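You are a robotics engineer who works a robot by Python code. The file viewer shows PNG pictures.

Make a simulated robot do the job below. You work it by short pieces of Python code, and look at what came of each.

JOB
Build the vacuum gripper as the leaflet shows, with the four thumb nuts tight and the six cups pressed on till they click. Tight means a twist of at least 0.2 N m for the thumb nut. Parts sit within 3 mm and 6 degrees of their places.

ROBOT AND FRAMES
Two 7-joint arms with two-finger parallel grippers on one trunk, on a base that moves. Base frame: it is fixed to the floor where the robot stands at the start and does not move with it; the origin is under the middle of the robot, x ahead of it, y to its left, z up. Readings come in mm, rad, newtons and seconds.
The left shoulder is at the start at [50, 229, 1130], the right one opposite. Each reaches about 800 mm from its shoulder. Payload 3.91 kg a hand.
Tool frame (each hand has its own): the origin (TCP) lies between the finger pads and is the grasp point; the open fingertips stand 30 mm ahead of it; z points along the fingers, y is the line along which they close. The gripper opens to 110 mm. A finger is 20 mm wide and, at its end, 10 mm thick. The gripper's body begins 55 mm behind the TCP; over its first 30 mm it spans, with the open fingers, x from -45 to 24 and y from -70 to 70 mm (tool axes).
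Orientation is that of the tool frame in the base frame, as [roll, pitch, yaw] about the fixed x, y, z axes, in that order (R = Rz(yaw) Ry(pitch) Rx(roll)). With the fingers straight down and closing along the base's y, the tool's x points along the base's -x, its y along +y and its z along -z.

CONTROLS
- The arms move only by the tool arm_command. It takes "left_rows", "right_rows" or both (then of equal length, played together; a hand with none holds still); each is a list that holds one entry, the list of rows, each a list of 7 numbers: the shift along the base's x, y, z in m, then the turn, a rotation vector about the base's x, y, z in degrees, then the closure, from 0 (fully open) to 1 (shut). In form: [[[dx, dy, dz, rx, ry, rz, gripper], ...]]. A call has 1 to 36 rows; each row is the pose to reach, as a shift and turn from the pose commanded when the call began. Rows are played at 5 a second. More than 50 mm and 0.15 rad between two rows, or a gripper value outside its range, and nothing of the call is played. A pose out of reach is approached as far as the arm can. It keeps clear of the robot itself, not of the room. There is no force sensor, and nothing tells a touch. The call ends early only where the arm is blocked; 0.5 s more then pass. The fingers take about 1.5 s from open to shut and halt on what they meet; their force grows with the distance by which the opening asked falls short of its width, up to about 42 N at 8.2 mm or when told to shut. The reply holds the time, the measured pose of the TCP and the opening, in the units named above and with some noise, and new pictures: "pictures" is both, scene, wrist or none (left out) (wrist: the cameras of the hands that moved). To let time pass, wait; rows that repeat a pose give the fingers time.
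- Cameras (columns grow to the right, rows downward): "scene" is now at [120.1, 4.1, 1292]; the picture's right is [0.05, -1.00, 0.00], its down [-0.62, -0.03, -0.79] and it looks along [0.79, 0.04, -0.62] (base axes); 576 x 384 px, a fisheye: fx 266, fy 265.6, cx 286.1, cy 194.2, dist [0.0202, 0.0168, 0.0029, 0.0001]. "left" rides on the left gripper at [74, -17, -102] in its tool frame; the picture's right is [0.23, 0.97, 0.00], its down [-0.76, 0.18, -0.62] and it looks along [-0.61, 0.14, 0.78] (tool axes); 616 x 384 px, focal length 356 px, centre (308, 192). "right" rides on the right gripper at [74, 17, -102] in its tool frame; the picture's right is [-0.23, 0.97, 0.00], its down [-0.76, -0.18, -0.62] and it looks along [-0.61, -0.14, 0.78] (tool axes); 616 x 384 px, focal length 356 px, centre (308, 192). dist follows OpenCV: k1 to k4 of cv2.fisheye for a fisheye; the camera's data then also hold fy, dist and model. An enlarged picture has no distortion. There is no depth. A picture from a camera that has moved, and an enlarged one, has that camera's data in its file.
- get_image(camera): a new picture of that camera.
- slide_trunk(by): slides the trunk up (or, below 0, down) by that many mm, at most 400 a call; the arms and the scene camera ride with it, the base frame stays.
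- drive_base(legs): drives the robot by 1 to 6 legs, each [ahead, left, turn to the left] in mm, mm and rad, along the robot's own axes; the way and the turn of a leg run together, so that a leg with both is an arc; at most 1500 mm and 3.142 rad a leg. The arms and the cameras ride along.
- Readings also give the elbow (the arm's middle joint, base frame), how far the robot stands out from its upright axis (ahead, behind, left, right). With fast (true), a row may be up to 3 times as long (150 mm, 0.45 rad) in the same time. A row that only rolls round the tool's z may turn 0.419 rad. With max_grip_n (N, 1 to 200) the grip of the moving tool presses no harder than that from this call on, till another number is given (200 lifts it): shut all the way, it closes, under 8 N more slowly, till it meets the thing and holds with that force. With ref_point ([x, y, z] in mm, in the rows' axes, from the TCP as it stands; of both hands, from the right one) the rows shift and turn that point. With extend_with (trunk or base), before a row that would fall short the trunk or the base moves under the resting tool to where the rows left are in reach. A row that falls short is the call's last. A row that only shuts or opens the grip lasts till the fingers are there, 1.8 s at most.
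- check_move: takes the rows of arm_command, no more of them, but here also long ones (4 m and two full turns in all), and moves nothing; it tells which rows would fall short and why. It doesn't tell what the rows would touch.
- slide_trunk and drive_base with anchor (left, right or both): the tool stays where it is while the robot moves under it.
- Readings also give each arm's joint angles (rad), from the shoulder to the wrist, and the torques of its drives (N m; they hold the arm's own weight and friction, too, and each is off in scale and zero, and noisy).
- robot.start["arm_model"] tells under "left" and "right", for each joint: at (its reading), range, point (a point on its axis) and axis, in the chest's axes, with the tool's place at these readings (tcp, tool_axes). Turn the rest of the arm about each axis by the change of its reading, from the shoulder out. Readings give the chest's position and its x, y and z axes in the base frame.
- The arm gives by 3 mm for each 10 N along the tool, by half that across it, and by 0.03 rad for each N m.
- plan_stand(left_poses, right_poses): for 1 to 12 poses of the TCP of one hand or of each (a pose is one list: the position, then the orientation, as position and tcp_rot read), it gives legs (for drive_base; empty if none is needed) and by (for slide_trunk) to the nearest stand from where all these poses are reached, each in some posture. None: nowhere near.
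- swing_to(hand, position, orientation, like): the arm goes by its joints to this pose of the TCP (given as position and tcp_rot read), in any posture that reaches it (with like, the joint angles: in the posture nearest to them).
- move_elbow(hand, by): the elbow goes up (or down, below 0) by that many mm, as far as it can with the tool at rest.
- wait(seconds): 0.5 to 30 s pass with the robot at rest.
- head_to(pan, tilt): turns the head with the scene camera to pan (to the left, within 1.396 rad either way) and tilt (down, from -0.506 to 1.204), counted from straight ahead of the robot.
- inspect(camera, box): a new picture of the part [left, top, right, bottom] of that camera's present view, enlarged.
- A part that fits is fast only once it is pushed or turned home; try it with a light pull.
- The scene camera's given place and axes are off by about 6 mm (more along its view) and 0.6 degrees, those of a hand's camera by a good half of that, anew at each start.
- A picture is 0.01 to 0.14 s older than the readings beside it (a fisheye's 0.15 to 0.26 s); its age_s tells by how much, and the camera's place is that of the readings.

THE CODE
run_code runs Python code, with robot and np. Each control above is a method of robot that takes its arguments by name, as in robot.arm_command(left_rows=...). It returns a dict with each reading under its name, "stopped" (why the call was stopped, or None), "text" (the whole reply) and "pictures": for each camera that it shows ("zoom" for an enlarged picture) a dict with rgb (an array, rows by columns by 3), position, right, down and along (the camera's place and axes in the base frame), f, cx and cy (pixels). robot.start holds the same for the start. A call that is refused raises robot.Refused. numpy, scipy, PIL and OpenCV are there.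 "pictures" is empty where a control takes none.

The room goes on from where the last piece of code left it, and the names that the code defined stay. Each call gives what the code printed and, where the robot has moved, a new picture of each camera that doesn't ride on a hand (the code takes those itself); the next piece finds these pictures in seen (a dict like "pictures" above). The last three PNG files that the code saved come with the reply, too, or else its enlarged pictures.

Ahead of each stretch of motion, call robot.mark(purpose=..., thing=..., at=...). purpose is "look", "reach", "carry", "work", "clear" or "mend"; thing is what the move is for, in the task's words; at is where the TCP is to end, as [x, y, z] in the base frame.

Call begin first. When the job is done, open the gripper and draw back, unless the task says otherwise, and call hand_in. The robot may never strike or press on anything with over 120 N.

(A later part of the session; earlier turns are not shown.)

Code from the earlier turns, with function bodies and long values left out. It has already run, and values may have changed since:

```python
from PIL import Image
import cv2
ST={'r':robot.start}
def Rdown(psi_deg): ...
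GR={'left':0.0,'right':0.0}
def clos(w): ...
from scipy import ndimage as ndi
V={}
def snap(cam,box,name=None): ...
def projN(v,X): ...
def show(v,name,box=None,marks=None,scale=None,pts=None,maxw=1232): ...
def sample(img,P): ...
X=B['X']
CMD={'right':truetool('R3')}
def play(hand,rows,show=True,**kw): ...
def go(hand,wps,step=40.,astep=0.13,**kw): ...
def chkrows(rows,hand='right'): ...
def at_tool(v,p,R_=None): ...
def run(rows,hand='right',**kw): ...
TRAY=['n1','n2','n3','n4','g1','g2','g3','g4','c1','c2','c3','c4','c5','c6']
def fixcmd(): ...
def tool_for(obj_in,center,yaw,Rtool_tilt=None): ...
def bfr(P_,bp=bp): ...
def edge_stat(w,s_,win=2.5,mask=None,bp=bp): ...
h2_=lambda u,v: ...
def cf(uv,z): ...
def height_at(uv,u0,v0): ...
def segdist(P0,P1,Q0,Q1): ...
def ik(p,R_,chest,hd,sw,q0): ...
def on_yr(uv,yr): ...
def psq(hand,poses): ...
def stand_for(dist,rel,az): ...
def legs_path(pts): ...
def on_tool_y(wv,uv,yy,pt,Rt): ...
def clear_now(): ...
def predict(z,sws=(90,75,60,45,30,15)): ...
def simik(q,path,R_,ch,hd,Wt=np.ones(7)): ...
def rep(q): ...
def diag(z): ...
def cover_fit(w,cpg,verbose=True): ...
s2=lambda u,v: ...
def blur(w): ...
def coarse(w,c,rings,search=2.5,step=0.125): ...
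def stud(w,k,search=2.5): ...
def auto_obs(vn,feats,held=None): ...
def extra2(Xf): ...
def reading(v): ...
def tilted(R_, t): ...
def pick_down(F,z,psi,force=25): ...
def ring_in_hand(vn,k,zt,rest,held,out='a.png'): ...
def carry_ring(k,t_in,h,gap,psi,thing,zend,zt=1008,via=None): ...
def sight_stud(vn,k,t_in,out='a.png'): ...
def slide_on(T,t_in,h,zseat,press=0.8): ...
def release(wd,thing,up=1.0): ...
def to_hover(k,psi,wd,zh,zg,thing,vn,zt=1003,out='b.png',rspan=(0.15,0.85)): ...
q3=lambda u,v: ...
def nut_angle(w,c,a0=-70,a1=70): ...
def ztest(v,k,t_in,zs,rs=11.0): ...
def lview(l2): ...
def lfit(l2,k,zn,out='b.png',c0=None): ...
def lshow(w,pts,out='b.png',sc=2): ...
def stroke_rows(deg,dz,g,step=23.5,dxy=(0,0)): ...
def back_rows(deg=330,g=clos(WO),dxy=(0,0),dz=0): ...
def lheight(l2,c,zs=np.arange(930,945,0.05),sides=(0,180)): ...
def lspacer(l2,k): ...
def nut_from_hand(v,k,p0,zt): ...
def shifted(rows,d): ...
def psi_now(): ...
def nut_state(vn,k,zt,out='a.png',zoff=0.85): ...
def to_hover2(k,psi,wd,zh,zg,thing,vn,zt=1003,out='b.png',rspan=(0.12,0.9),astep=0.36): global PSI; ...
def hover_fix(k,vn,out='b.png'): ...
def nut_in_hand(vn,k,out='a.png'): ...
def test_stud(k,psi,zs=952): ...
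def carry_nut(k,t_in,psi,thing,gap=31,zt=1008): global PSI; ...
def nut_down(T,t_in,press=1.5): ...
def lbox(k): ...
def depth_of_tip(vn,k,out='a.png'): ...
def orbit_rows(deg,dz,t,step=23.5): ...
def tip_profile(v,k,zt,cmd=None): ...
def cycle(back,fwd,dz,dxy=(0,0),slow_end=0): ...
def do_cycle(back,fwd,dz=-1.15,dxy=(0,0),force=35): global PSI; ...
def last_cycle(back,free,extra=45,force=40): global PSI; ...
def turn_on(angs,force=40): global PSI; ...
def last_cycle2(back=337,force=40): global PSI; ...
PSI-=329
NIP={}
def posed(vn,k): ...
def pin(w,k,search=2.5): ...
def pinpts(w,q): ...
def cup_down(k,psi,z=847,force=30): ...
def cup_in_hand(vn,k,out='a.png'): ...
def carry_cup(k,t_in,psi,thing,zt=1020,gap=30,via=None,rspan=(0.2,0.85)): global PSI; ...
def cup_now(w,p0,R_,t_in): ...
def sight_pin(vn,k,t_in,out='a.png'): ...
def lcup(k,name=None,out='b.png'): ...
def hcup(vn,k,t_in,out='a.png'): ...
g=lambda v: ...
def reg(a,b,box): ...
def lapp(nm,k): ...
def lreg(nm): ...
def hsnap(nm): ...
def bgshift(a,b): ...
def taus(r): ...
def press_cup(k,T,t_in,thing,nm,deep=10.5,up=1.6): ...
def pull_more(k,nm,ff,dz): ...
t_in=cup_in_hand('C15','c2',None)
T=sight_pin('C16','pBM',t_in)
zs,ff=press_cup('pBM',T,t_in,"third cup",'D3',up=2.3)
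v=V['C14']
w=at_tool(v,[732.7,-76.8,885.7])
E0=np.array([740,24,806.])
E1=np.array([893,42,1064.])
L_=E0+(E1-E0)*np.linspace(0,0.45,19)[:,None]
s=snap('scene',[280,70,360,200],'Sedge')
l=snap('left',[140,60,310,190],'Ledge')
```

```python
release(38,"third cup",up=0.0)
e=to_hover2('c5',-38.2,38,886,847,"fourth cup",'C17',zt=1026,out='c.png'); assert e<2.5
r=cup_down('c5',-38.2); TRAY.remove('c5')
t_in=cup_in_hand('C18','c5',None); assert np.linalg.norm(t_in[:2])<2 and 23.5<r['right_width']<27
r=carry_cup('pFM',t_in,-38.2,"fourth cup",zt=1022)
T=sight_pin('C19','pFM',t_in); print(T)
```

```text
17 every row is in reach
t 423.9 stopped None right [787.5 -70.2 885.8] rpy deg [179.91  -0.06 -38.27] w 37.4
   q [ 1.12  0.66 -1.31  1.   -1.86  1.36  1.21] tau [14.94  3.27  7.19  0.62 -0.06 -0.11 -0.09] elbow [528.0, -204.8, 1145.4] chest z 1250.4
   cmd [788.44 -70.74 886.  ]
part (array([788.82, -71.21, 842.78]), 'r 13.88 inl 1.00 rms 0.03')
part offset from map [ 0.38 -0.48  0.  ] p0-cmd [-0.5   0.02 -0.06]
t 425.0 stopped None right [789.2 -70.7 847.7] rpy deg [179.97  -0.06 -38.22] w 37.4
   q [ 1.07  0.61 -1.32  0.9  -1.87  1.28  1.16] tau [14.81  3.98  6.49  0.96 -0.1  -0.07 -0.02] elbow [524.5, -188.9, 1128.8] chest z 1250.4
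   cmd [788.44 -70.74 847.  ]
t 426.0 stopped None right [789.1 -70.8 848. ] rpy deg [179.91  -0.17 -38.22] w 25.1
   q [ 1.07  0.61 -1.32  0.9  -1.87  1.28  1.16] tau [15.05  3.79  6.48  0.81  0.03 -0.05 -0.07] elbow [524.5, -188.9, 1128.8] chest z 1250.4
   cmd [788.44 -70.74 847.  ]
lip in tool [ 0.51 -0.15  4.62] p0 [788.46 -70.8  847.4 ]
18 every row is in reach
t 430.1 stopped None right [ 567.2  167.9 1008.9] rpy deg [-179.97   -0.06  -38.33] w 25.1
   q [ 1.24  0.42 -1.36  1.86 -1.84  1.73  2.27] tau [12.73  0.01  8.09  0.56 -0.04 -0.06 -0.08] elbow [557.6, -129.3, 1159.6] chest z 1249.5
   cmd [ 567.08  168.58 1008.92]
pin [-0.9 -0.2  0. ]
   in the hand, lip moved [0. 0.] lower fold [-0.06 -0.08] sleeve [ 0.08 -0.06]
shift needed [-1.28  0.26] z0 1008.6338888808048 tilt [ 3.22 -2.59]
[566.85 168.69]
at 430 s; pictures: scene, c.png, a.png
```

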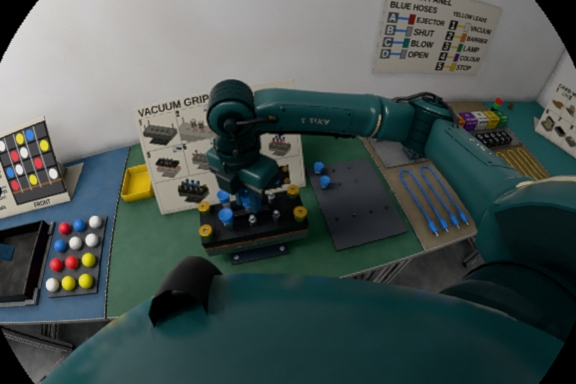

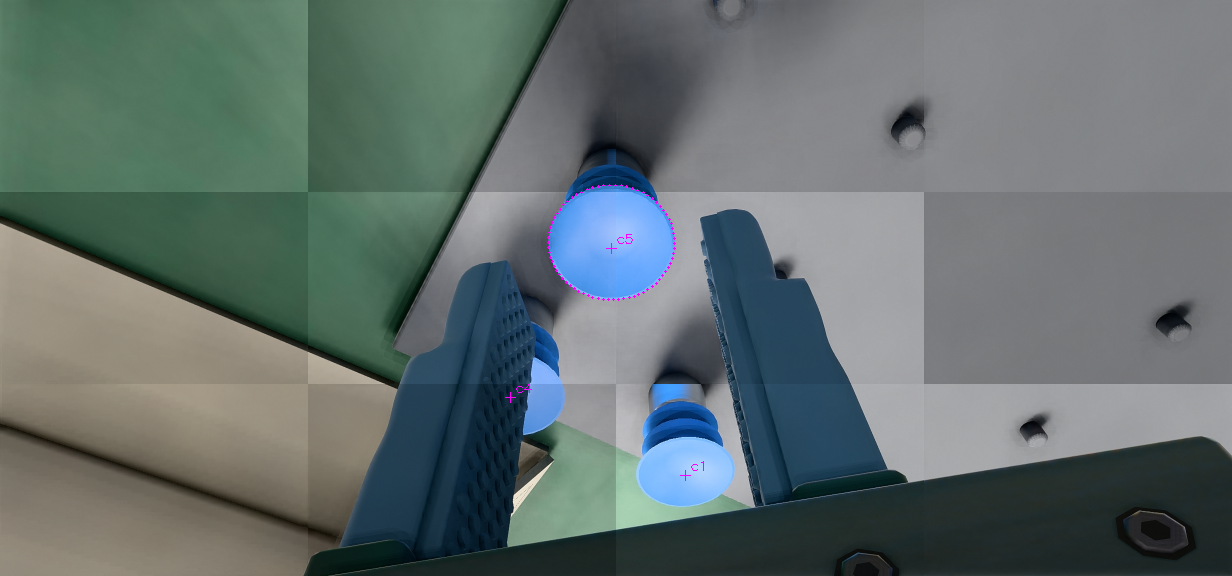

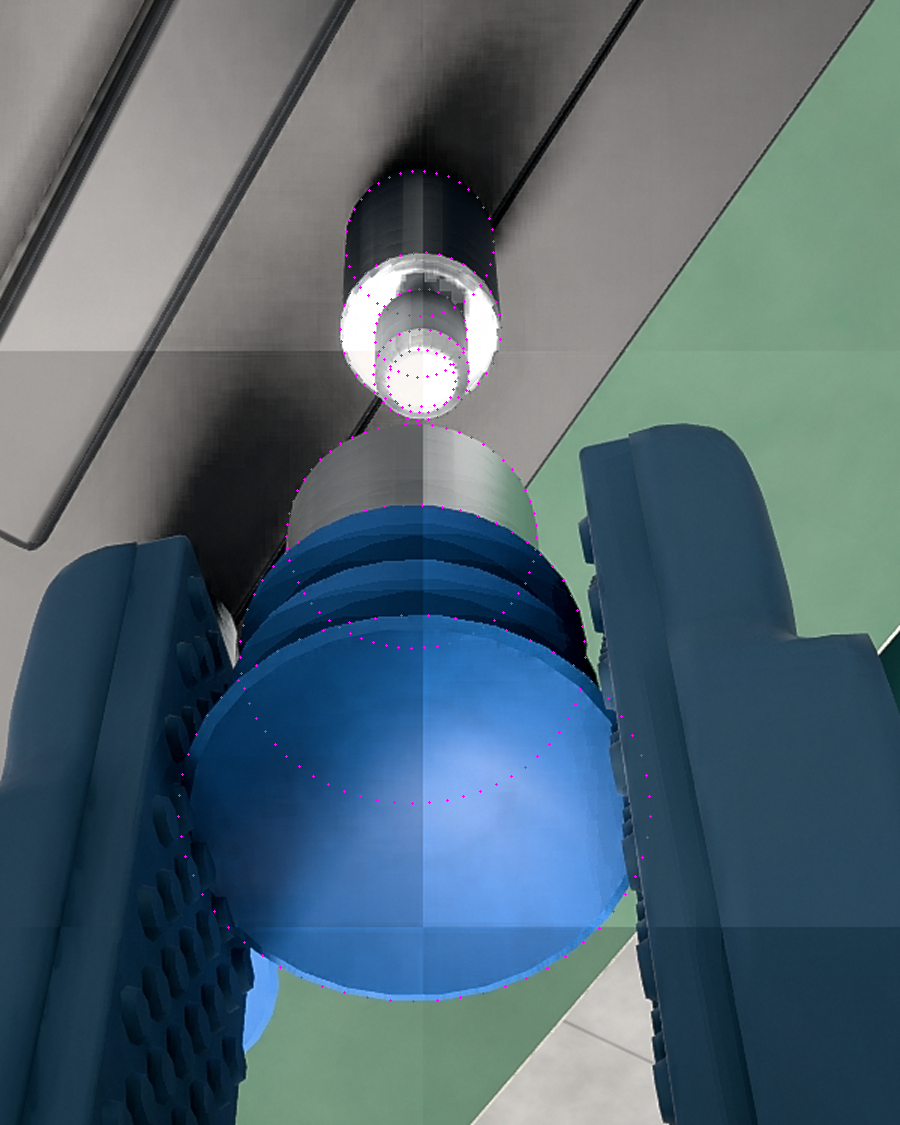

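```python
zs,ff=press_cup('pFM',T,t_in,"fourth cup",'D4',up=2.9)
```

```text
t 431.4 stopped None right [566.7 169.4 972.6] rpy deg [179.97  -0.17 -38.22] w 25.1
   q [ 1.18  0.42 -1.4   1.83 -1.91  1.67  2.25] tau [12.58  0.37  8.16  1.12  0.01 -0.09 -0.1 ] elbow [553.0, -129.7, 1143.0] chest z 1249.5
   cmd [566.85 168.69 972.42]
   left cam: base [ 5.2 -1.4] sleeve bottom 932.05
   free torques [12.73  8.09] [12.58  8.16]
t 432.6 stopped None right [566.9 168.9 971.3] rpy deg [-179.91   -0.23  -38.22] w 24.4
   q [ 1.18  0.42 -1.41  1.83 -1.92  1.66  2.24] tau [ 3.91  0.47  1.38 -1.74 -0.58 -1.21 -0.13] elbow [549.9, -130.5, 1140.0] chest z 1249.4
   cmd [566.85 168.69 958.42]
   left cam: base [ 7.4 -3.1] sleeve bottom 926.00
   pressed: rose -4.32 mm (side -0.3 px, match 0.81) torque change [-8.75 -6.75]
t 433.8 stopped None right [566.9 168.9 971.3] rpy deg [-179.91   -0.34  -38.22] w 24.4
   q [ 1.18  0.42 -1.41  1.84 -1.92  1.66  2.25] tau [13.12 -0.02  8.24  2.29  0.68  0.1  -0.06] elbow [548.6, -129.2, 1141.6] chest z 1247.6
   cmd [566.85 168.69 971.82]
   left cam: base [ 7.3 -3.7] sleeve bottom 926.55
   pulled: rose -0.00 mm (side 0.3 px, match 0.95) torque change [0.46 0.12]
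at 434 s; pictures: scene, b.png, a.png
```

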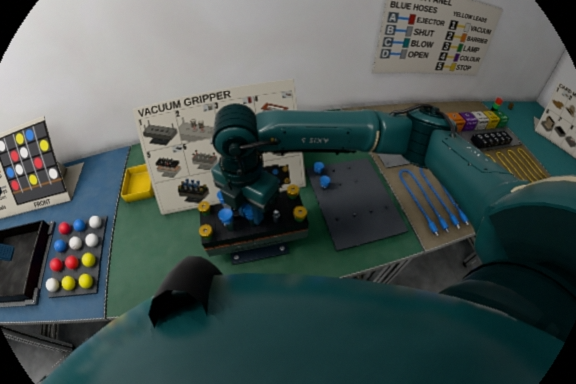

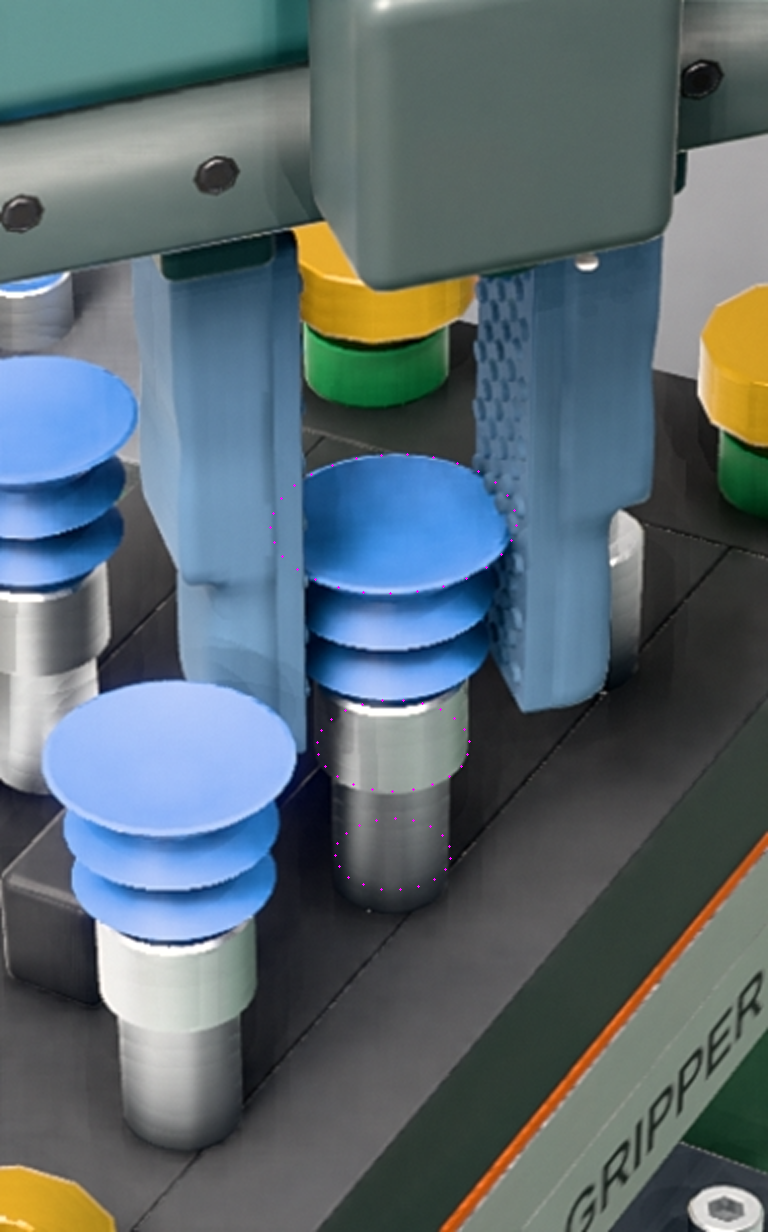

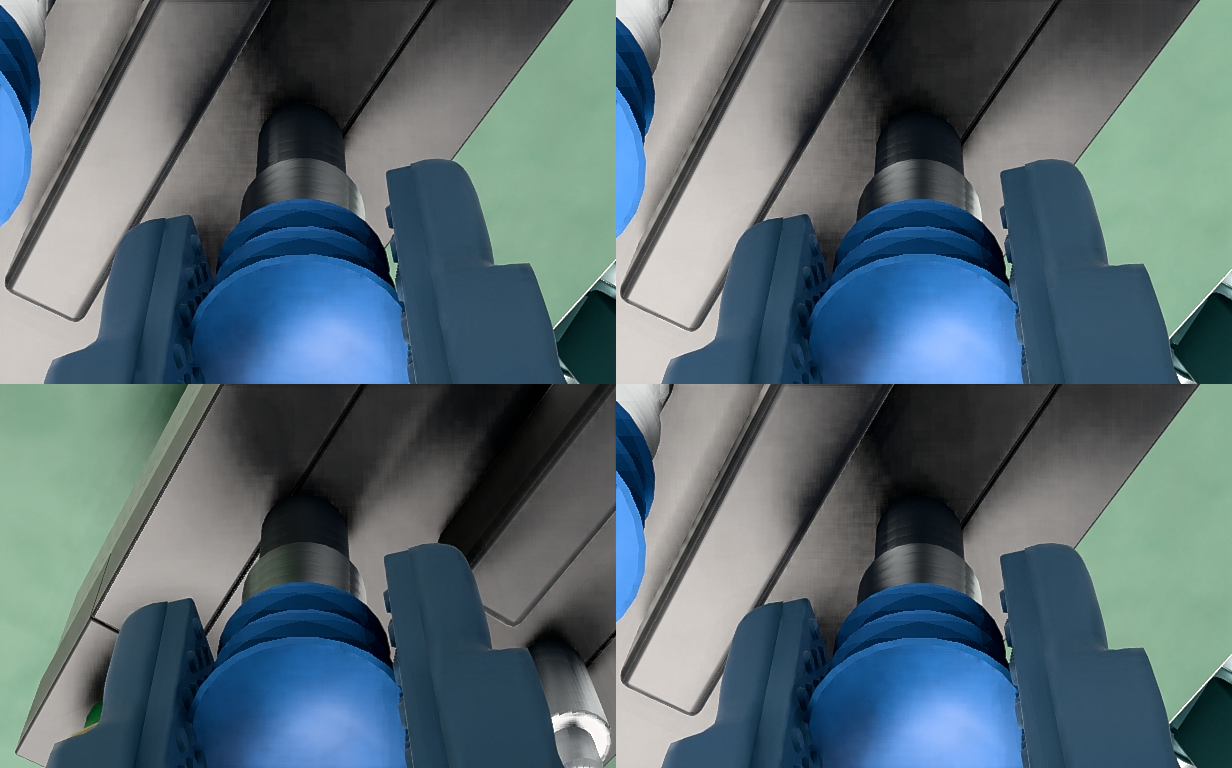

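```python
d=pull_more('pFM','D4',ff,1.2)
Image.fromarray(np.hstack([V['D4c']['rgb'],V['D4d']['rgb']])).save('a.png')
```

```text
t 434.5 stopped None right [566.9 169.  971.3] rpy deg [-179.97   -0.34  -38.33] w 24.4
   q [ 1.18  0.42 -1.41  1.84 -1.92  1.66  2.25] tau [14.7  -1.55  9.65  2.4   0.65 -0.23 -0.07] elbow [551.2, -131.0, 1139.6] chest z 1247.7
   cmd [566.85 168.69 973.02]
   left cam: base [ 7.2 -3.7] sleeve bottom 926.50
   pulled: rose -0.00 mm (side 0.0 px, match 0.94) torque change [2.04 1.53]
at 435 s; pictures: scene, a.png
```

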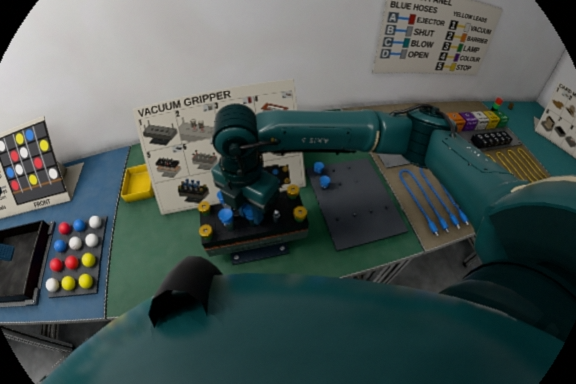

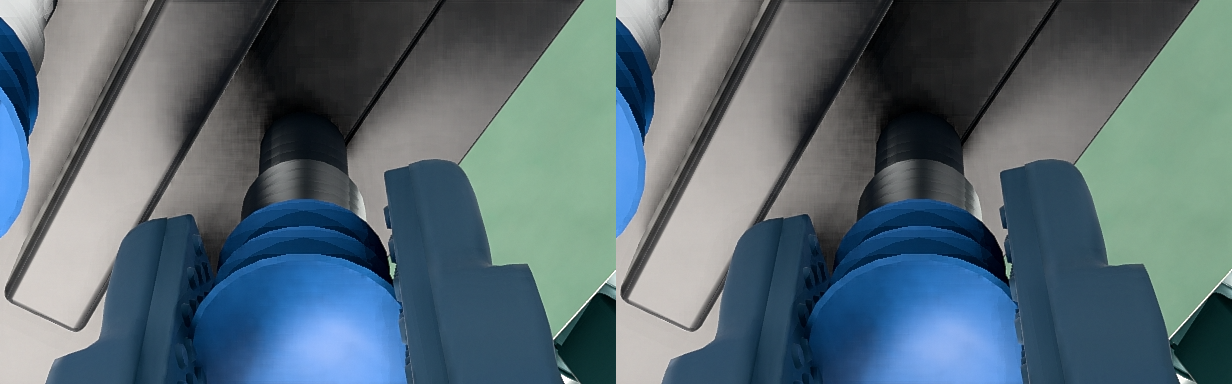

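```python
release(38,"fourth cup",up=0.0)
e=to_hover2('c1',-38.2,38,886,847,"fifth cup",'C20',zt=1027,out='c.png'); assert e<2.5
r=cup_down('c1',-38.2); TRAY.remove('c1')
s=snap('scene',[270,110,370,210],'S_c1'); show(s,'b.png',scale=1.1)
t_in=cup_in_hand('C21','c1',None); assert np.linalg.norm(t_in[:2])<2 and 23.5<r['right_width']<27
r=carry_cup('pBR',t_in,-38.2,"fifth cup",zt=1022)
T=sight_pin('C22','pBR',t_in); print(T)
```

```text
16 every row is in reach
t 438.8 stopped None right [727.6 -27.4 885.8] rpy deg [179.97   0.   -38.27] w 38.6
   q [ 1.07  0.75 -1.35  1.36 -1.9   1.38  1.48] tau [13.71  3.36  7.92  1.24 -0.1  -0.09 -0.06] elbow [512.8, -225.4, 1139.1] chest z 1252.3
   cmd [727.84 -27.66 886.  ]
part (array([728.74, -27.88, 842.78]), 'r 13.78 inl 1.00 rms 0.04')
part offset from map [ 0.9  -0.21  0.  ] p0-cmd [-0.18  0.15 -0.24]
t 440.0 stopped None right [728.7 -27.  847.3] rpy deg [179.85   0.   -38.27] w 38.6
   q [ 1.02  0.7  -1.36  1.27 -1.93  1.3   1.45] tau [13.38  3.3   7.53  0.97 -0.08 -0.12 -0.11] elbow [510.3, -214.7, 1123.6] chest z 1252.3
   cmd [727.84 -27.66 847.  ]
t 441.2 stopped None right [727.4 -29.7 847. ] rpy deg [179.85   0.   -38.27] w 25.2
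   q [ 1.02  0.7  -1.36  1.27 -1.93  1.3   1.45] tau [13.57  3.85  7.67  0.99  0.   -0.09 -0.07] elbow [512.5, -216.6, 1127.1] chest z 1252.3
   cmd [727.84 -27.66 847.  ]
lip in tool [-0.   -0.01  4.11] p0 [727.61 -28.33 846.89]
14 every row is in reach
t 444.5 stopped None right [ 624.4  125.2 1008.1] rpy deg [179.85   0.   -38.27] w 25.2
   q [ 1.26  0.54 -1.33  1.76 -1.82  1.69  2.06] tau [13.14  1.47  8.13  0.47 -0.07 -0.11 -0.13] elbow [551.5, -167.7, 1168.6] chest z 1248.5
   cmd [ 623.15  124.67 1008.41]
pin [-1.1 -0.3  0. ]
   in the hand, lip moved [-0.06 -0.08] lower fold [-0.25 -0.31] sleeve [-0.28 -0.67]
shift needed [-1.55 -0.94] z0 1008.3320733466132 tilt [-1.55 -0.75]
[623.01 124.  ]
at 444 s; pictures: scene, c.png, b.png, a.png
```

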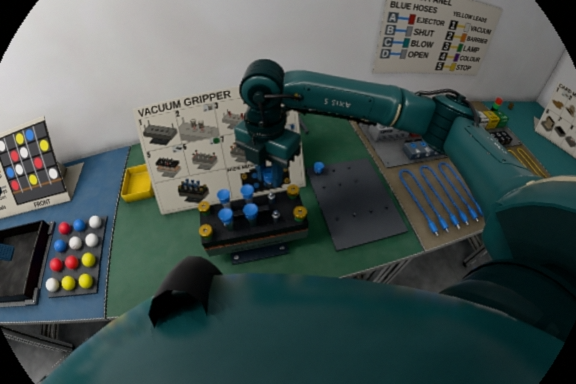

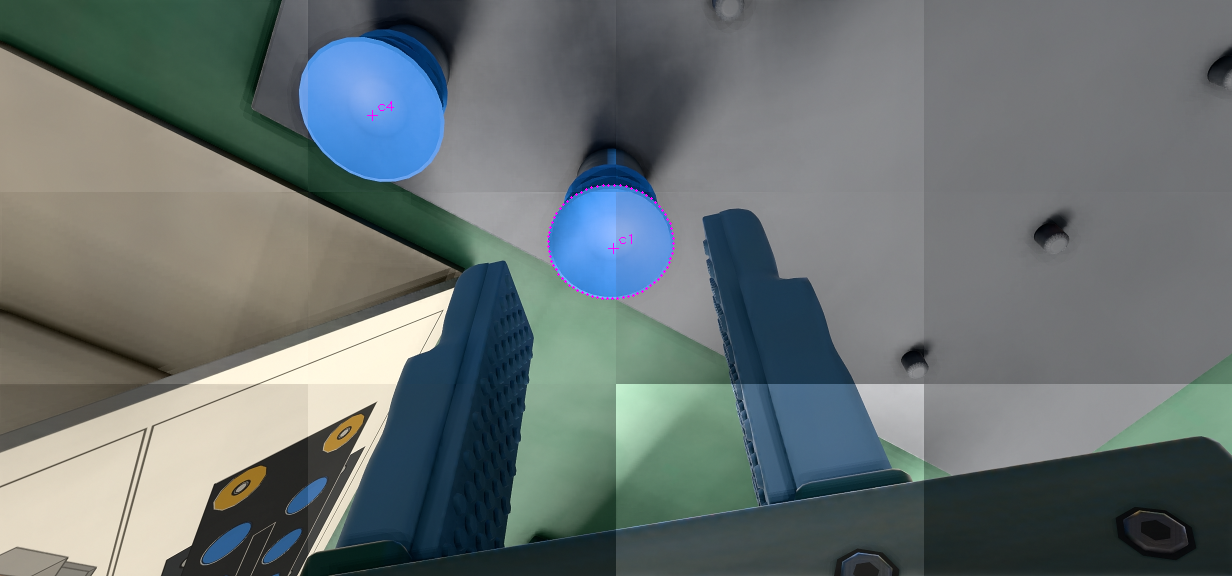

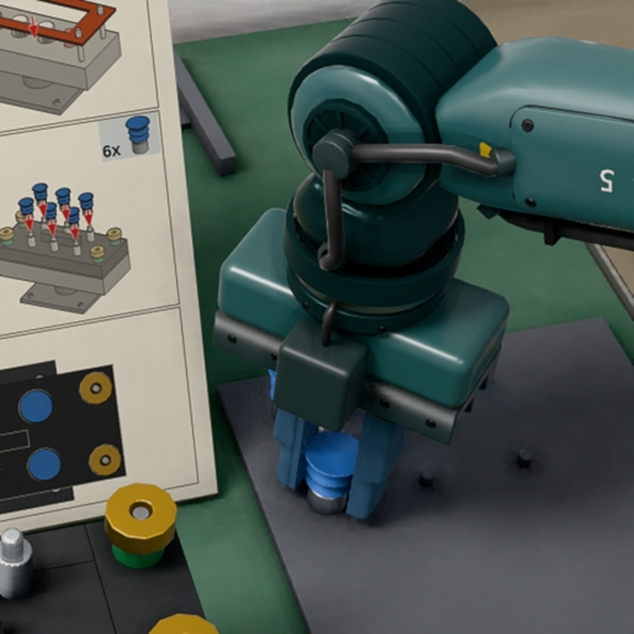

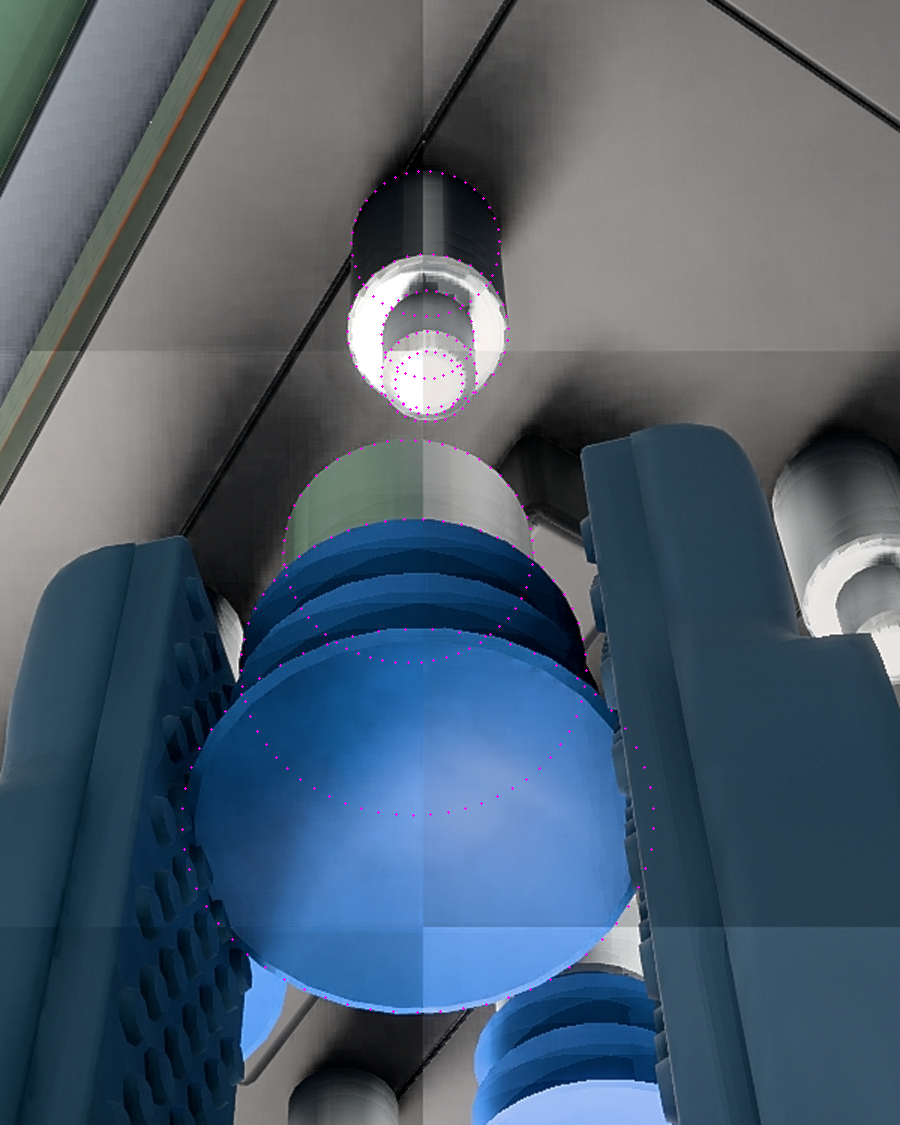

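```python
zs,ff=press_cup('pBR',T,t_in,"fifth cup",'D5',up=3.2)
d=taus(ST['r'])-ff
if d.sum()<1.6: d=pull_more('pBR','D5',ff,1.0)
```

```text
t 445.7 stopped None right [622.7 124.1 972.2] rpy deg [179.85   0.   -38.27] w 25.2
   q [ 1.2   0.54 -1.37  1.75 -1.88  1.63  2.04] tau [13.07  0.76  8.27  0.82  0.01 -0.08 -0.11] elbow [543.7, -167.2, 1153.7] chest z 1248.5
   cmd [623.01 124.   971.91]
   left cam: base [4.2 0.8] sleeve bottom 933.35
   free torques [13.14  8.13] [13.07  8.27]
t 446.9 stopped None right [622.4 123.8 972.2] rpy deg [179.97  -0.06 -38.27] w 24.5
   q [ 1.19  0.54 -1.37  1.74 -1.89  1.62  2.04] tau [ 3.13  0.99  1.12 -1.03 -0.12 -0.67 -0.12] elbow [544.9, -164.5, 1151.4] chest z 1247.5
   cmd [623.01 124.   957.91]
   left cam: base [3.4 1.6] sleeve bottom 930.15
   pressed: rose -1.36 mm (side 3.7 px, match 0.80) torque change [-9.98 -7.08]
t 448.0 stopped None right [622.4 123.7 972.2] rpy deg [179.97  -0.06 -38.27] w 24.5
   q [ 1.19  0.54 -1.37  1.75 -1.89  1.63  2.04] tau [14.04  0.2   8.19  1.65  0.49  0.22 -0.03] elbow [544.2, -167.2, 1148.6] chest z 1249.5
   cmd [623.01 124.   971.61]
   left cam: base [5.8 1.5] sleeve bottom 930.20
   pulled: rose -0.00 mm (side 0.3 px, match 0.95) torque change [ 0.93 -0.01]
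t 448.5 stopped None right [622.4 123.7 972.2] rpy deg [-179.97    0.    -38.39] w 24.7
   q [ 1.19  0.54 -1.37  1.75 -1.89  1.62  2.04] tau [13.7   1.21  8.77  1.64  0.62  0.65 -0.17] elbow [543.2, -167.7, 1151.3] chest z 1249.6
   cmd [623.01 124.   972.61]
   left cam: base [5.5 1.1] sleeve bottom 930.10
   pulled: rose 0.12 mm (side 0.0 px, match 0.96) torque change [0.59 0.57]
at 449 s; pictures: scene, b.png, a.png
```

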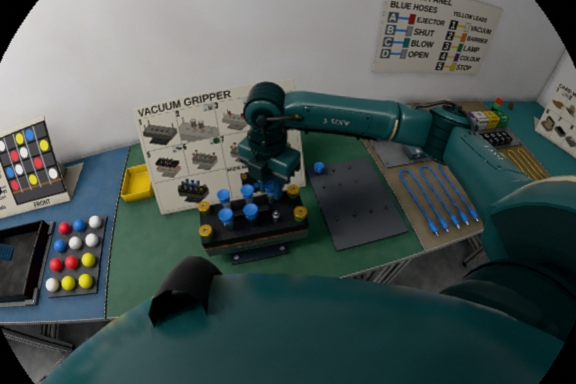

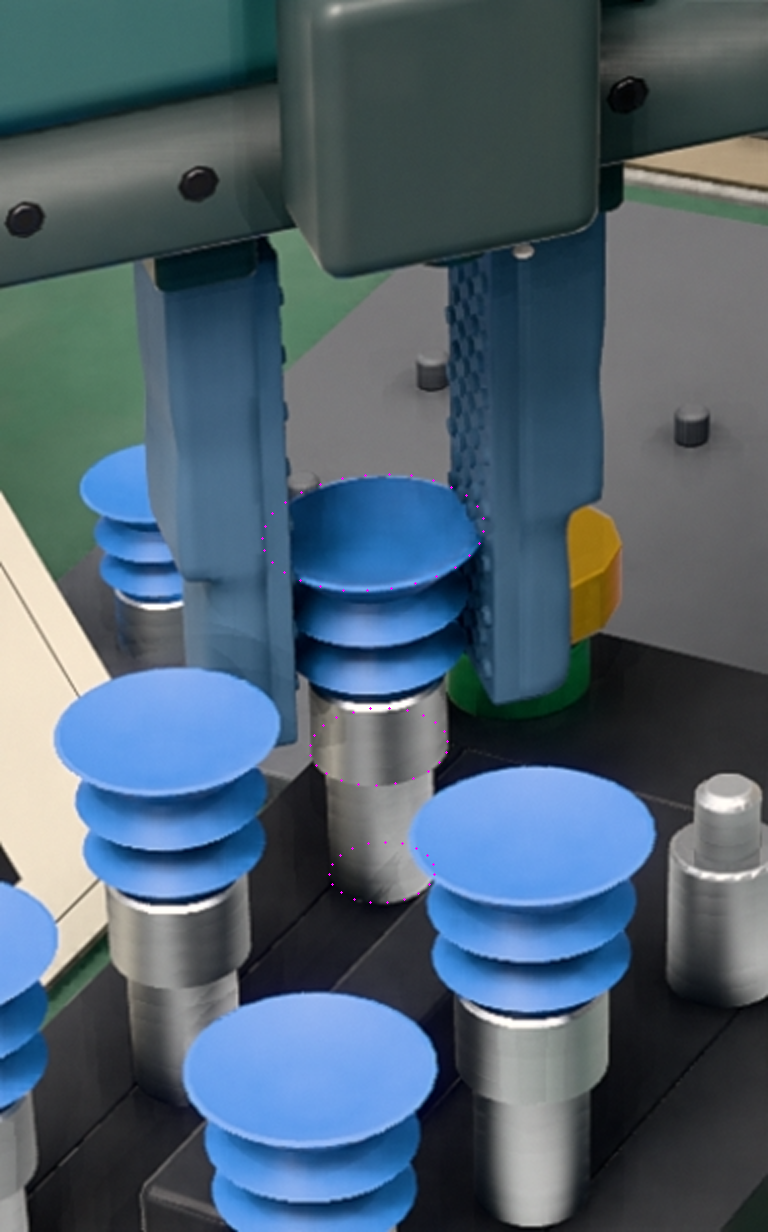

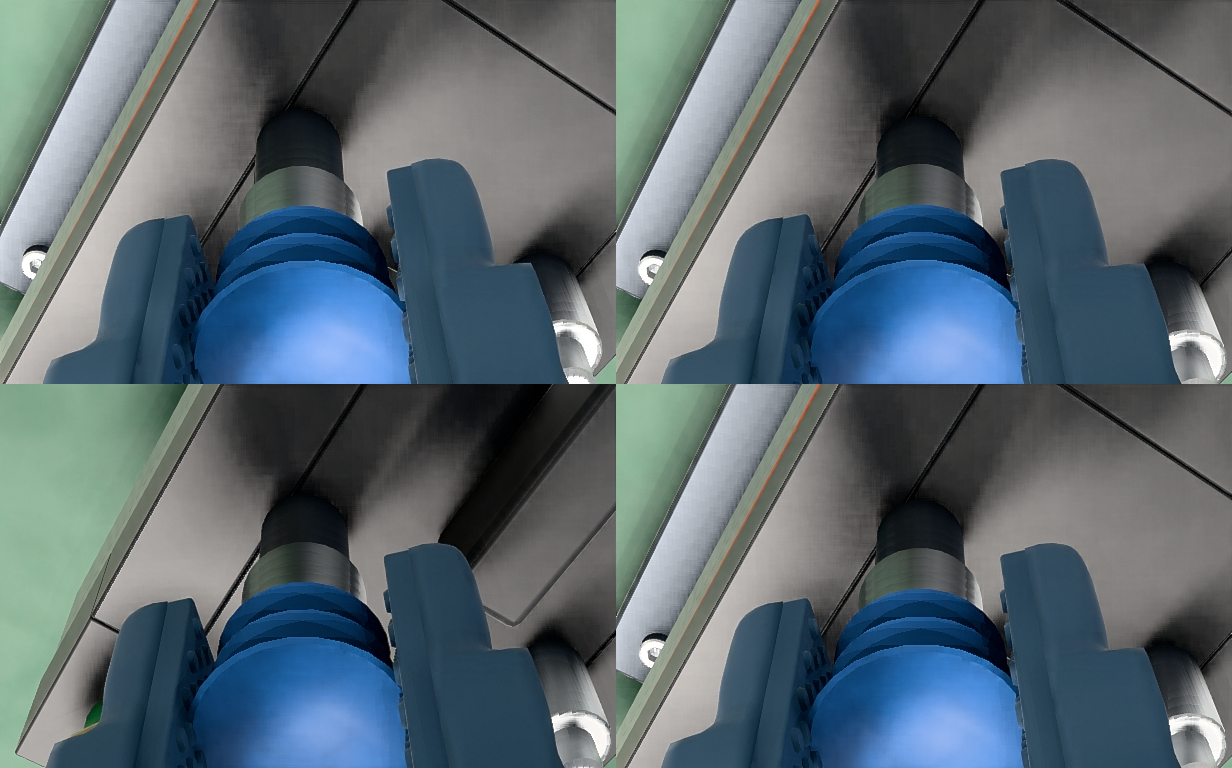

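```python
def edge_plane(w,P0,P1,half=14,n=40,pick='first'):
    uv=projN(w,P0+(P1-P0)*np.linspace(0,1,n)[:,None]); d=uv[-1]-uv[0]; d/=np.linalg.norm(d); nr=np.array([-d[1],d[0]])
    s=np.arange(-half,half,0.25); I=sample(cv2.GaussianBlur(w['rgb'].astype(np.float32),(0,0),0.8),(uv[:,None,:]+s[None,:,None]*nr).reshape(-1,2)).reshape(n,len(s),3).mean(2)
    k=np.argmax(np.abs(np.gradient(I,axis=1)),1); E=uv+s[k][:,None]*nr
    D=np.outer((E[:,0]-w['cx'])/w['f'],w['right'])+np.outer((E[:,1]-w['cy'])/w['f'],w['down'])+w['along']; D/=np.linalg.norm(D,axis=1)[:,None]
    ok=np.ones(n,bool)
    for it in range(4):
        N=np.linalg.svd(D[ok])[2][-1]; e=np.abs(D@N)*w['f']; ok=e<max(1.0,np.percentile(e,70))
    return N,w['position'],E[ok],e[ok].max()
Ez=lambda z:E0+(E1-E0)*(z-806)/258
pl=[]
w=at_tool(V['C20'],[726.8,-27.3,885.8]); pl.append(edge_plane(w,Ez(815),Ez(900),half=40))
w=at_tool(V['C14'],[732.7,-76.8,885.7]); pl.append(edge_plane(w,Ez(815),Ez(888),half=35))
s=dict(V['Sedge']); q=coarse(s,X['c4'],[(13.97,0,0,351)],8,0.25); print('scene cam offset',q-X['c4']); s['position']=s['position']-(q-X['c4']); pl.append(edge_plane(s,Ez(810),Ez(915),half=12))
for z in (806,902,950):
    A=np.array([p[0][:2] for p in pl]); b=np.array([p[0]@p[1]-p[0][2]*z for p in pl]); xy=np.linalg.lstsq(A,b,rcond=None)[0]; print(z,xy,'was',Ez(z)[:2],'res',A@xy-b)
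    if z==806: F0=np.r_[xy,z]
    if z==950: F1=np.r_[xy,z]
print([round(p[3],2) for p in pl])
up=(F1-F0)/np.linalg.norm(F1-F0); al=np.array([-55,415,0.]); al-=up*(al@up); al/=np.linalg.norm(al); nb_=np.cross(al,up); nb_*=np.sign(nb_[0])
def boxpts(x,y,h,n=9): return np.array([[a,b,-c] for a in np.linspace(*x,n) for b in np.linspace(*y,2*n) for c in np.linspace(*h,n)])
th=np.linspace(0,2*np.pi,36)
HAND=np.vstack([boxpts((-24,24),(-70,70),(55,108)),boxpts((-45,-24),(-20,20),(55,100)),boxpts((60,100),(-10,45),(90,135),4),boxpts((-10,10),(-36,36),(-30,55),4),np.array([[50*np.cos(t),50*np.sin(t),-h] for t in th for h in np.linspace(100,200,6)]),np.array([[75*np.cos(t),75*np.sin(t),-h] for t in th for h in np.linspace(190,300,6)])])
def clear(p,psi):
    P=Rdown(psi).apply(HAND)+p-F0; a=P@up; b=P@al; c=P@nb_
    return np.sqrt(np.maximum(0,np.maximum(-a,a-302))**2+np.maximum(0,-b)**2+np.maximum(0,np.maximum(-c,c-5))**2).min()
for ps in (-68,-72,-76,-80,-85,-95,-105):
    print(ps,[round(clear(np.r_[X['c4'][:2],z],ps),1) for z in (847,852,870,886,930)])
```

```text
scene cam offset [-5.   3.5  0. ]
806 [740.47  20.84] was [740.  24.] res [ 0.25  0.24 -0.04]
902 [795.88  28.65] was [796.93  30.7 ] res [ 0.11  0.11 -0.02]
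950 [823.58  32.56] was [825.4   34.05] res [ 0.04  0.04 -0.01]
[np.float64(0.29), np.float64(0.25), np.float64(0.36)]
-68 [np.float64(8.5), np.float64(7.5), np.float64(7.2), np.float64(7.2), np.float64(9.1)]
-72 [np.float64(7.1), np.float64(9.5), np.float64(11.6), np.float64(11.6), np.float64(12.1)]
-76 [np.float64(4.3), np.float64(6.8), np.float64(15.9), np.float64(16.2), np.float64(16.3)]
-80 [np.float64(2.3), np.float64(4.4), np.float64(13.2), np.float64(21.0), np.float64(21.0)]
-85 [np.float64(3.4), np.float64(3.6), np.float64(10.3), np.float64(18.1), np.float64(27.1)]
-95 [np.float64(5.7), np.float64(6.4), np.float64(8.7), np.float64(14.0), np.float64(34.6)]
-105 [np.float64(6.4), np.float64(7.5), np.float64(11.5), np.float64(15.0), np.float64(31.3)]
at 449 s; pictures: none, as the robot has not moved
```

```python
psi6=-73.; G6=X['c4'][:2]+2.0*np.array([np.cos(np.radians(psi6)),np.sin(np.radians(psi6))])
print('at the grip',clear(np.r_[G6,852],psi6),'hover',clear(np.r_[G6,888],psi6))
def path_clear(rows):
    c=CMD['right'][0]; P=np.array([[0,0,0,0]]+[[a[0]*1000,a[1]*1000,a[2]*1000,a[5]] for a in rows]+[[rows[-1][0]*1000,rows[-1][1]*1000,rows[-1][2]*1000,rows[-1][5]]]*3)
    t=np.arange(0,len(P)-1,0.25); Q=np.array([np.interp(t,np.arange(len(P)),P[:,i]) for i in range(4)]).T; out=[]
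    for Z in (Q,ndi.uniform_filter1d(Q,11,axis=0,mode='nearest')): out.append([round(clear(c+q[:3],PSI+q[3])) for q in Z[::4]])
    return out
c=CMD['right'][0]; GR0=GR['right']; GR['right']=clos(38)
rows=flowy([[c[0],c[1],1027],[G6[0]-8,G6[1]-38,1027],[G6[0],G6[1]-6,925],[G6[0],G6[1],888]],yaw=psi6-PSI,g1=clos(38),rad=[25,70,30],rspan=(0.15,0.6),astep=0.135,vend=5,dec=3.5)
GR['right']=GR0
pc=path_clear(rows); print(pc); ok=chkrows(rows)
assert ok and min(pc[0]+pc[1])>=13
release(38,"fifth cup",up=0.0)
robot.mark(purpose="reach",thing="sixth cup",at=[G6[0],G6[1],852])
r=run(rows); PSI=psi6
e=hover_fix('c4','C23','a.png')
s=snap('scene',[270,110,370,210],'S_c4'); show(s,'b.png',scale=1.3)
```

```text
at the grip 8.850709556464064 hover 14.71196565931664
[[129, 137, 149, 144, 128, 112, 97, 83, 74, 70, 59, 44, 32, 24, 20, 17, 16, 15, 15, 15], [132, 138, 143, 140, 128, 112, 97, 83, 72, 66, 57, 44, 33, 24, 20, 18, 16, 15, 15, 15]]
17 every row is in reach
17 every row is in reach
t 453.2 stopped None right [782.  -23.3 888.1] rpy deg [179.97  -0.23 -72.99] w 38.3
   q [ 1.12  0.59 -1.29  1.04 -1.91  1.4   1.91] tau [15.02  2.56  6.95  0.7  -0.09 -0.1  -0.02] elbow [534.3, -185.7, 1137.5] chest z 1248.3
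   cmd [783.11 -23.01 888.  ]
part (array([783.48, -20.52, 842.78]), 'r 13.98 inl 1.00 rms 0.03')
part offset from map [0.95 0.58 0.  ] p0-cmd [-0.66 -0.43  0.02]
at 453 s; pictures: scene, a.png, b.png
```

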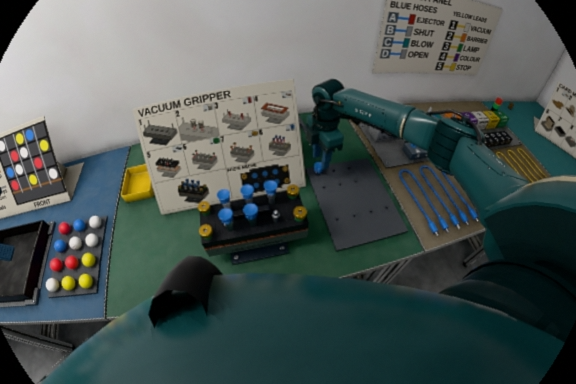

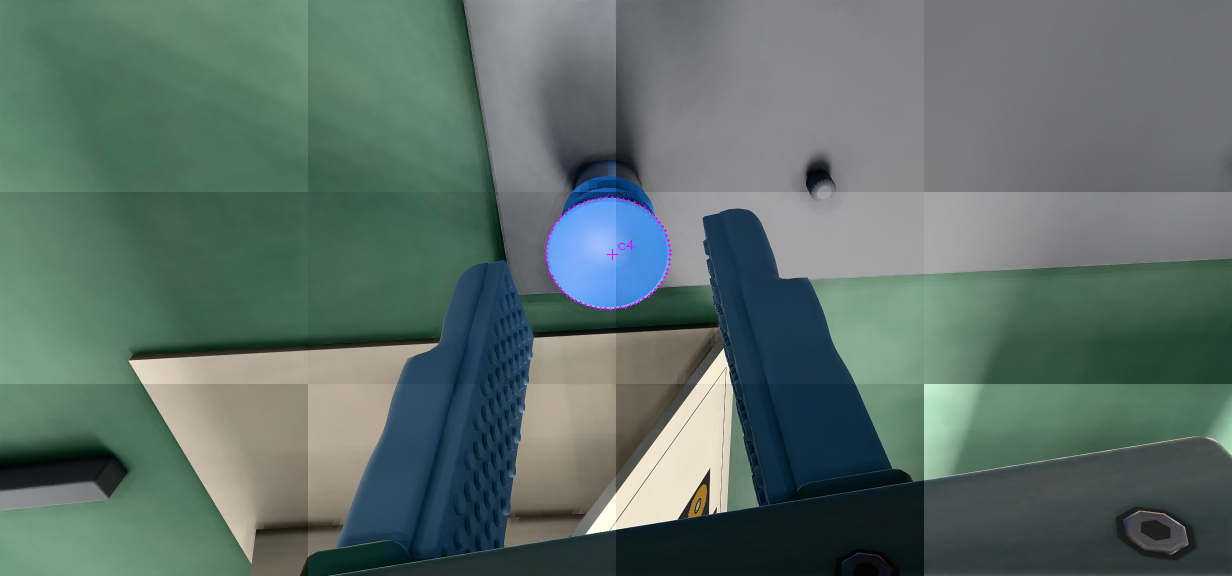

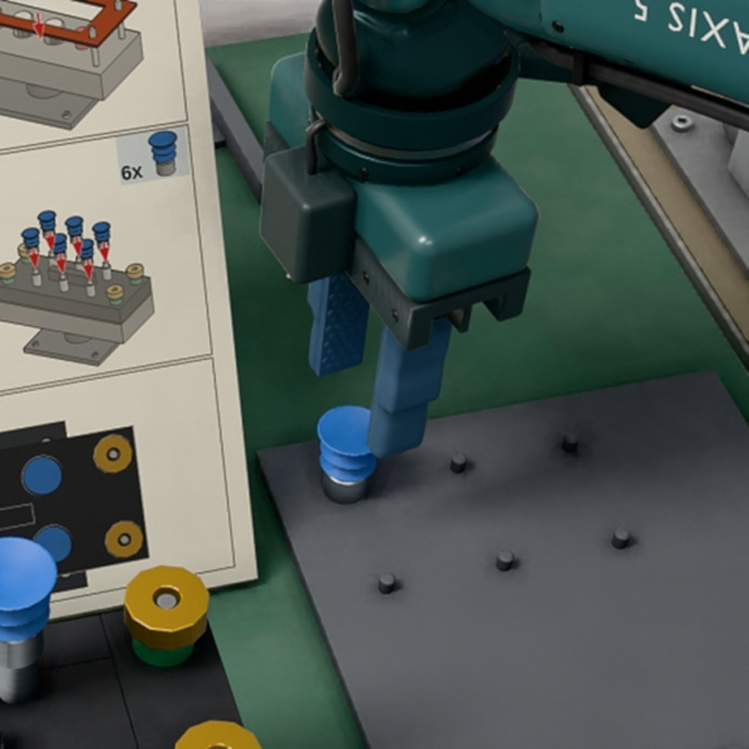

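```python
r=go('right',[dict(p=[G6[0],G6[1],877],n=1),dict(p=[G6[0],G6[1],852],step=8.5)]); assert not r['stopped']
r=play('right',[[0,0,0,0,0,0,1.0]],max_grip_n=30); TRAY.remove('c4')
t_in=cup_in_hand('C24','c4','a.png')
s=snap('scene',[270,110,370,210],'S_c4b'); show(s,'b.png',scale=1.3)
S_=NIP['pFR']; T=S_[:2]-Rdown(-38.2).apply(t_in)[:2]; zh=S_[2]+30+t_in[2]+34.8; c=CMD['right'][0]
rows=flowy([[c[0],c[1],885],[c[0]-12,c[1]-14,1026],[T[0],T[1],1026],[T[0],T[1],zh]],yaw=-38.2-PSI,rad=[18,70,20],rspan=(0.5,0.9),astep=0.135)
print(path_clear(rows)); chkrows(rows)
```

```text
t 454.4 stopped None right [783.1 -24.  851.5] rpy deg [-179.97   -0.23  -72.99] w 38.3
   q [ 1.07  0.54 -1.3   0.93 -1.92  1.32  1.87] tau [15.13  2.41  6.64  0.78 -0.06 -0.13 -0.12] elbow [533.1, -166.5, 1122.9] chest z 1248.3
   cmd [783.11 -23.01 852.  ]
t 455.1 stopped None right [783.  -23.9 851.3] rpy deg [179.97  -0.23 -72.99] w 25.5
   q [ 1.07  0.54 -1.3   0.93 -1.92  1.32  1.87] tau [15.49  3.05  6.6   1.14  0.   -0.05 -0.07] elbow [533.1, -166.5, 1122.9] chest z 1248.3
   cmd [783.11 -23.01 852.  ]
lip in tool [-2.16 -0.12  8.9 ] p0 [783.13 -23.29 851.68]
[[9, 15, 16, 18, 30, 48, 60, 78, 95, 115, 135, 153, 168, 181, 190, 194, 192, 192, 192], [12, 15, 16, 18, 30, 46, 58, 77, 95, 115, 134, 152, 167, 180, 188, 192, 192, 192, 192]]
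16 every row is in reach
at 455 s; pictures: scene, a.png, b.png
```

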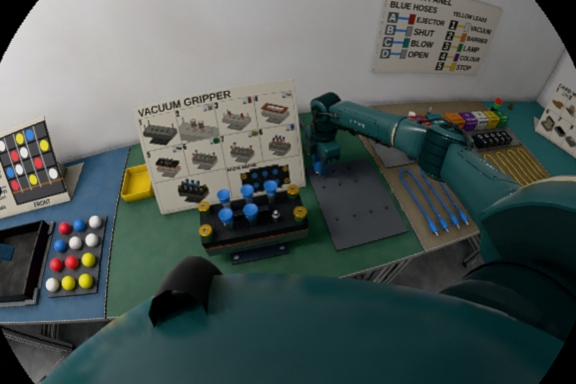

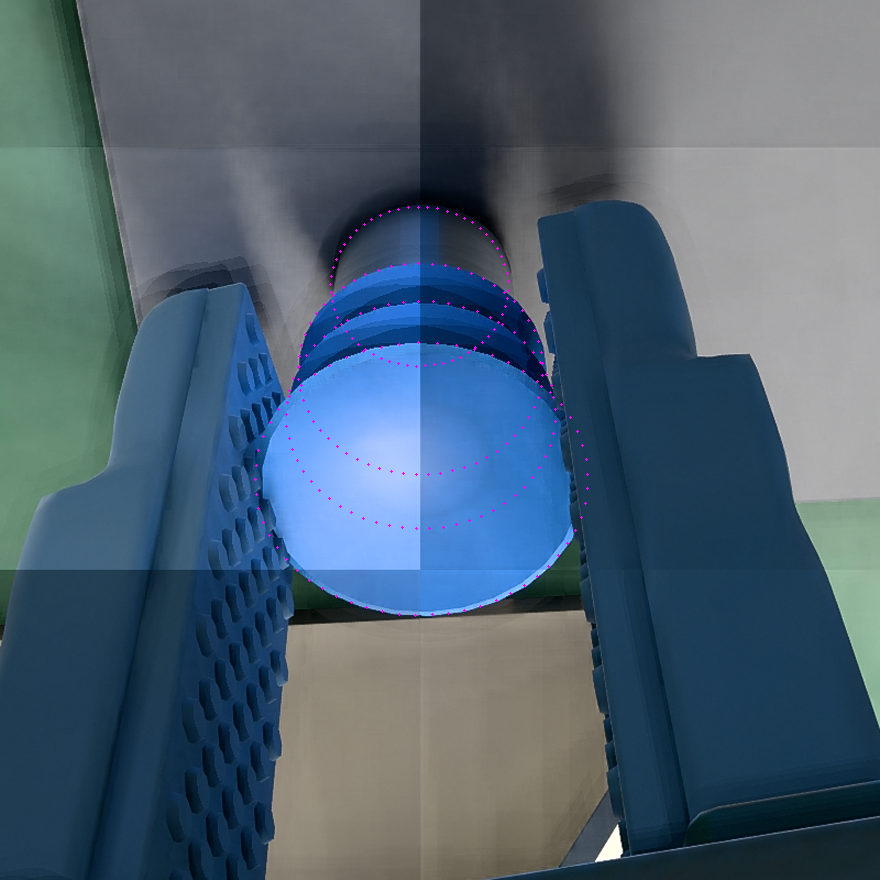

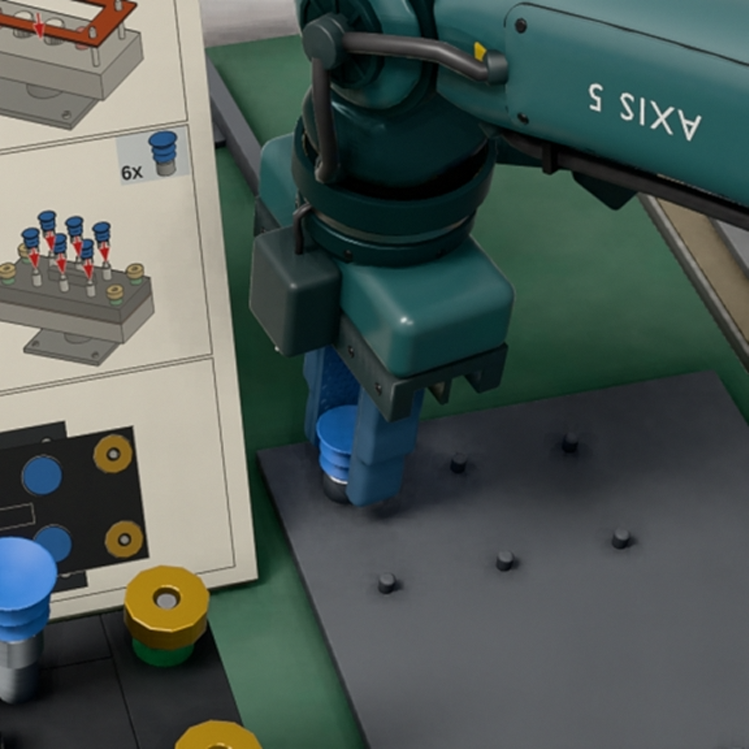

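```python
robot.mark(purpose="carry",thing="sixth cup",at=[T[0],T[1],929.5+34.8+t_in[2]])
r=run(rows); PSI=-38.2
T=sight_pin('C25','pFR',t_in); print(T)
```

```text
16 every row is in reach
t 458.7 stopped None right [ 576.1  116.9 1012.3] rpy deg [-179.85    0.23  -38.33] w 25.1
   q [ 1.22  0.58 -1.32  1.96 -1.82  1.72  2.2 ] tau [12.15  1.13  8.09  0.62 -0.03 -0.09 -0.12] elbow [544.7, -179.8, 1161.3] chest z 1250.0
   cmd [ 575.13  117.31 1013.2 ]
pin [-0.4 -0.8  0. ]
   in the hand, lip moved [-0.06 -0.08] lower fold [-0.02  0.14] sleeve [0.15 0.52]
shift needed [-0.21 -0.4 ] z0 1012.8220362137197 tilt [0.14 5.35]
[575.32 117.57]
at 459 s; pictures: scene, a.png
```

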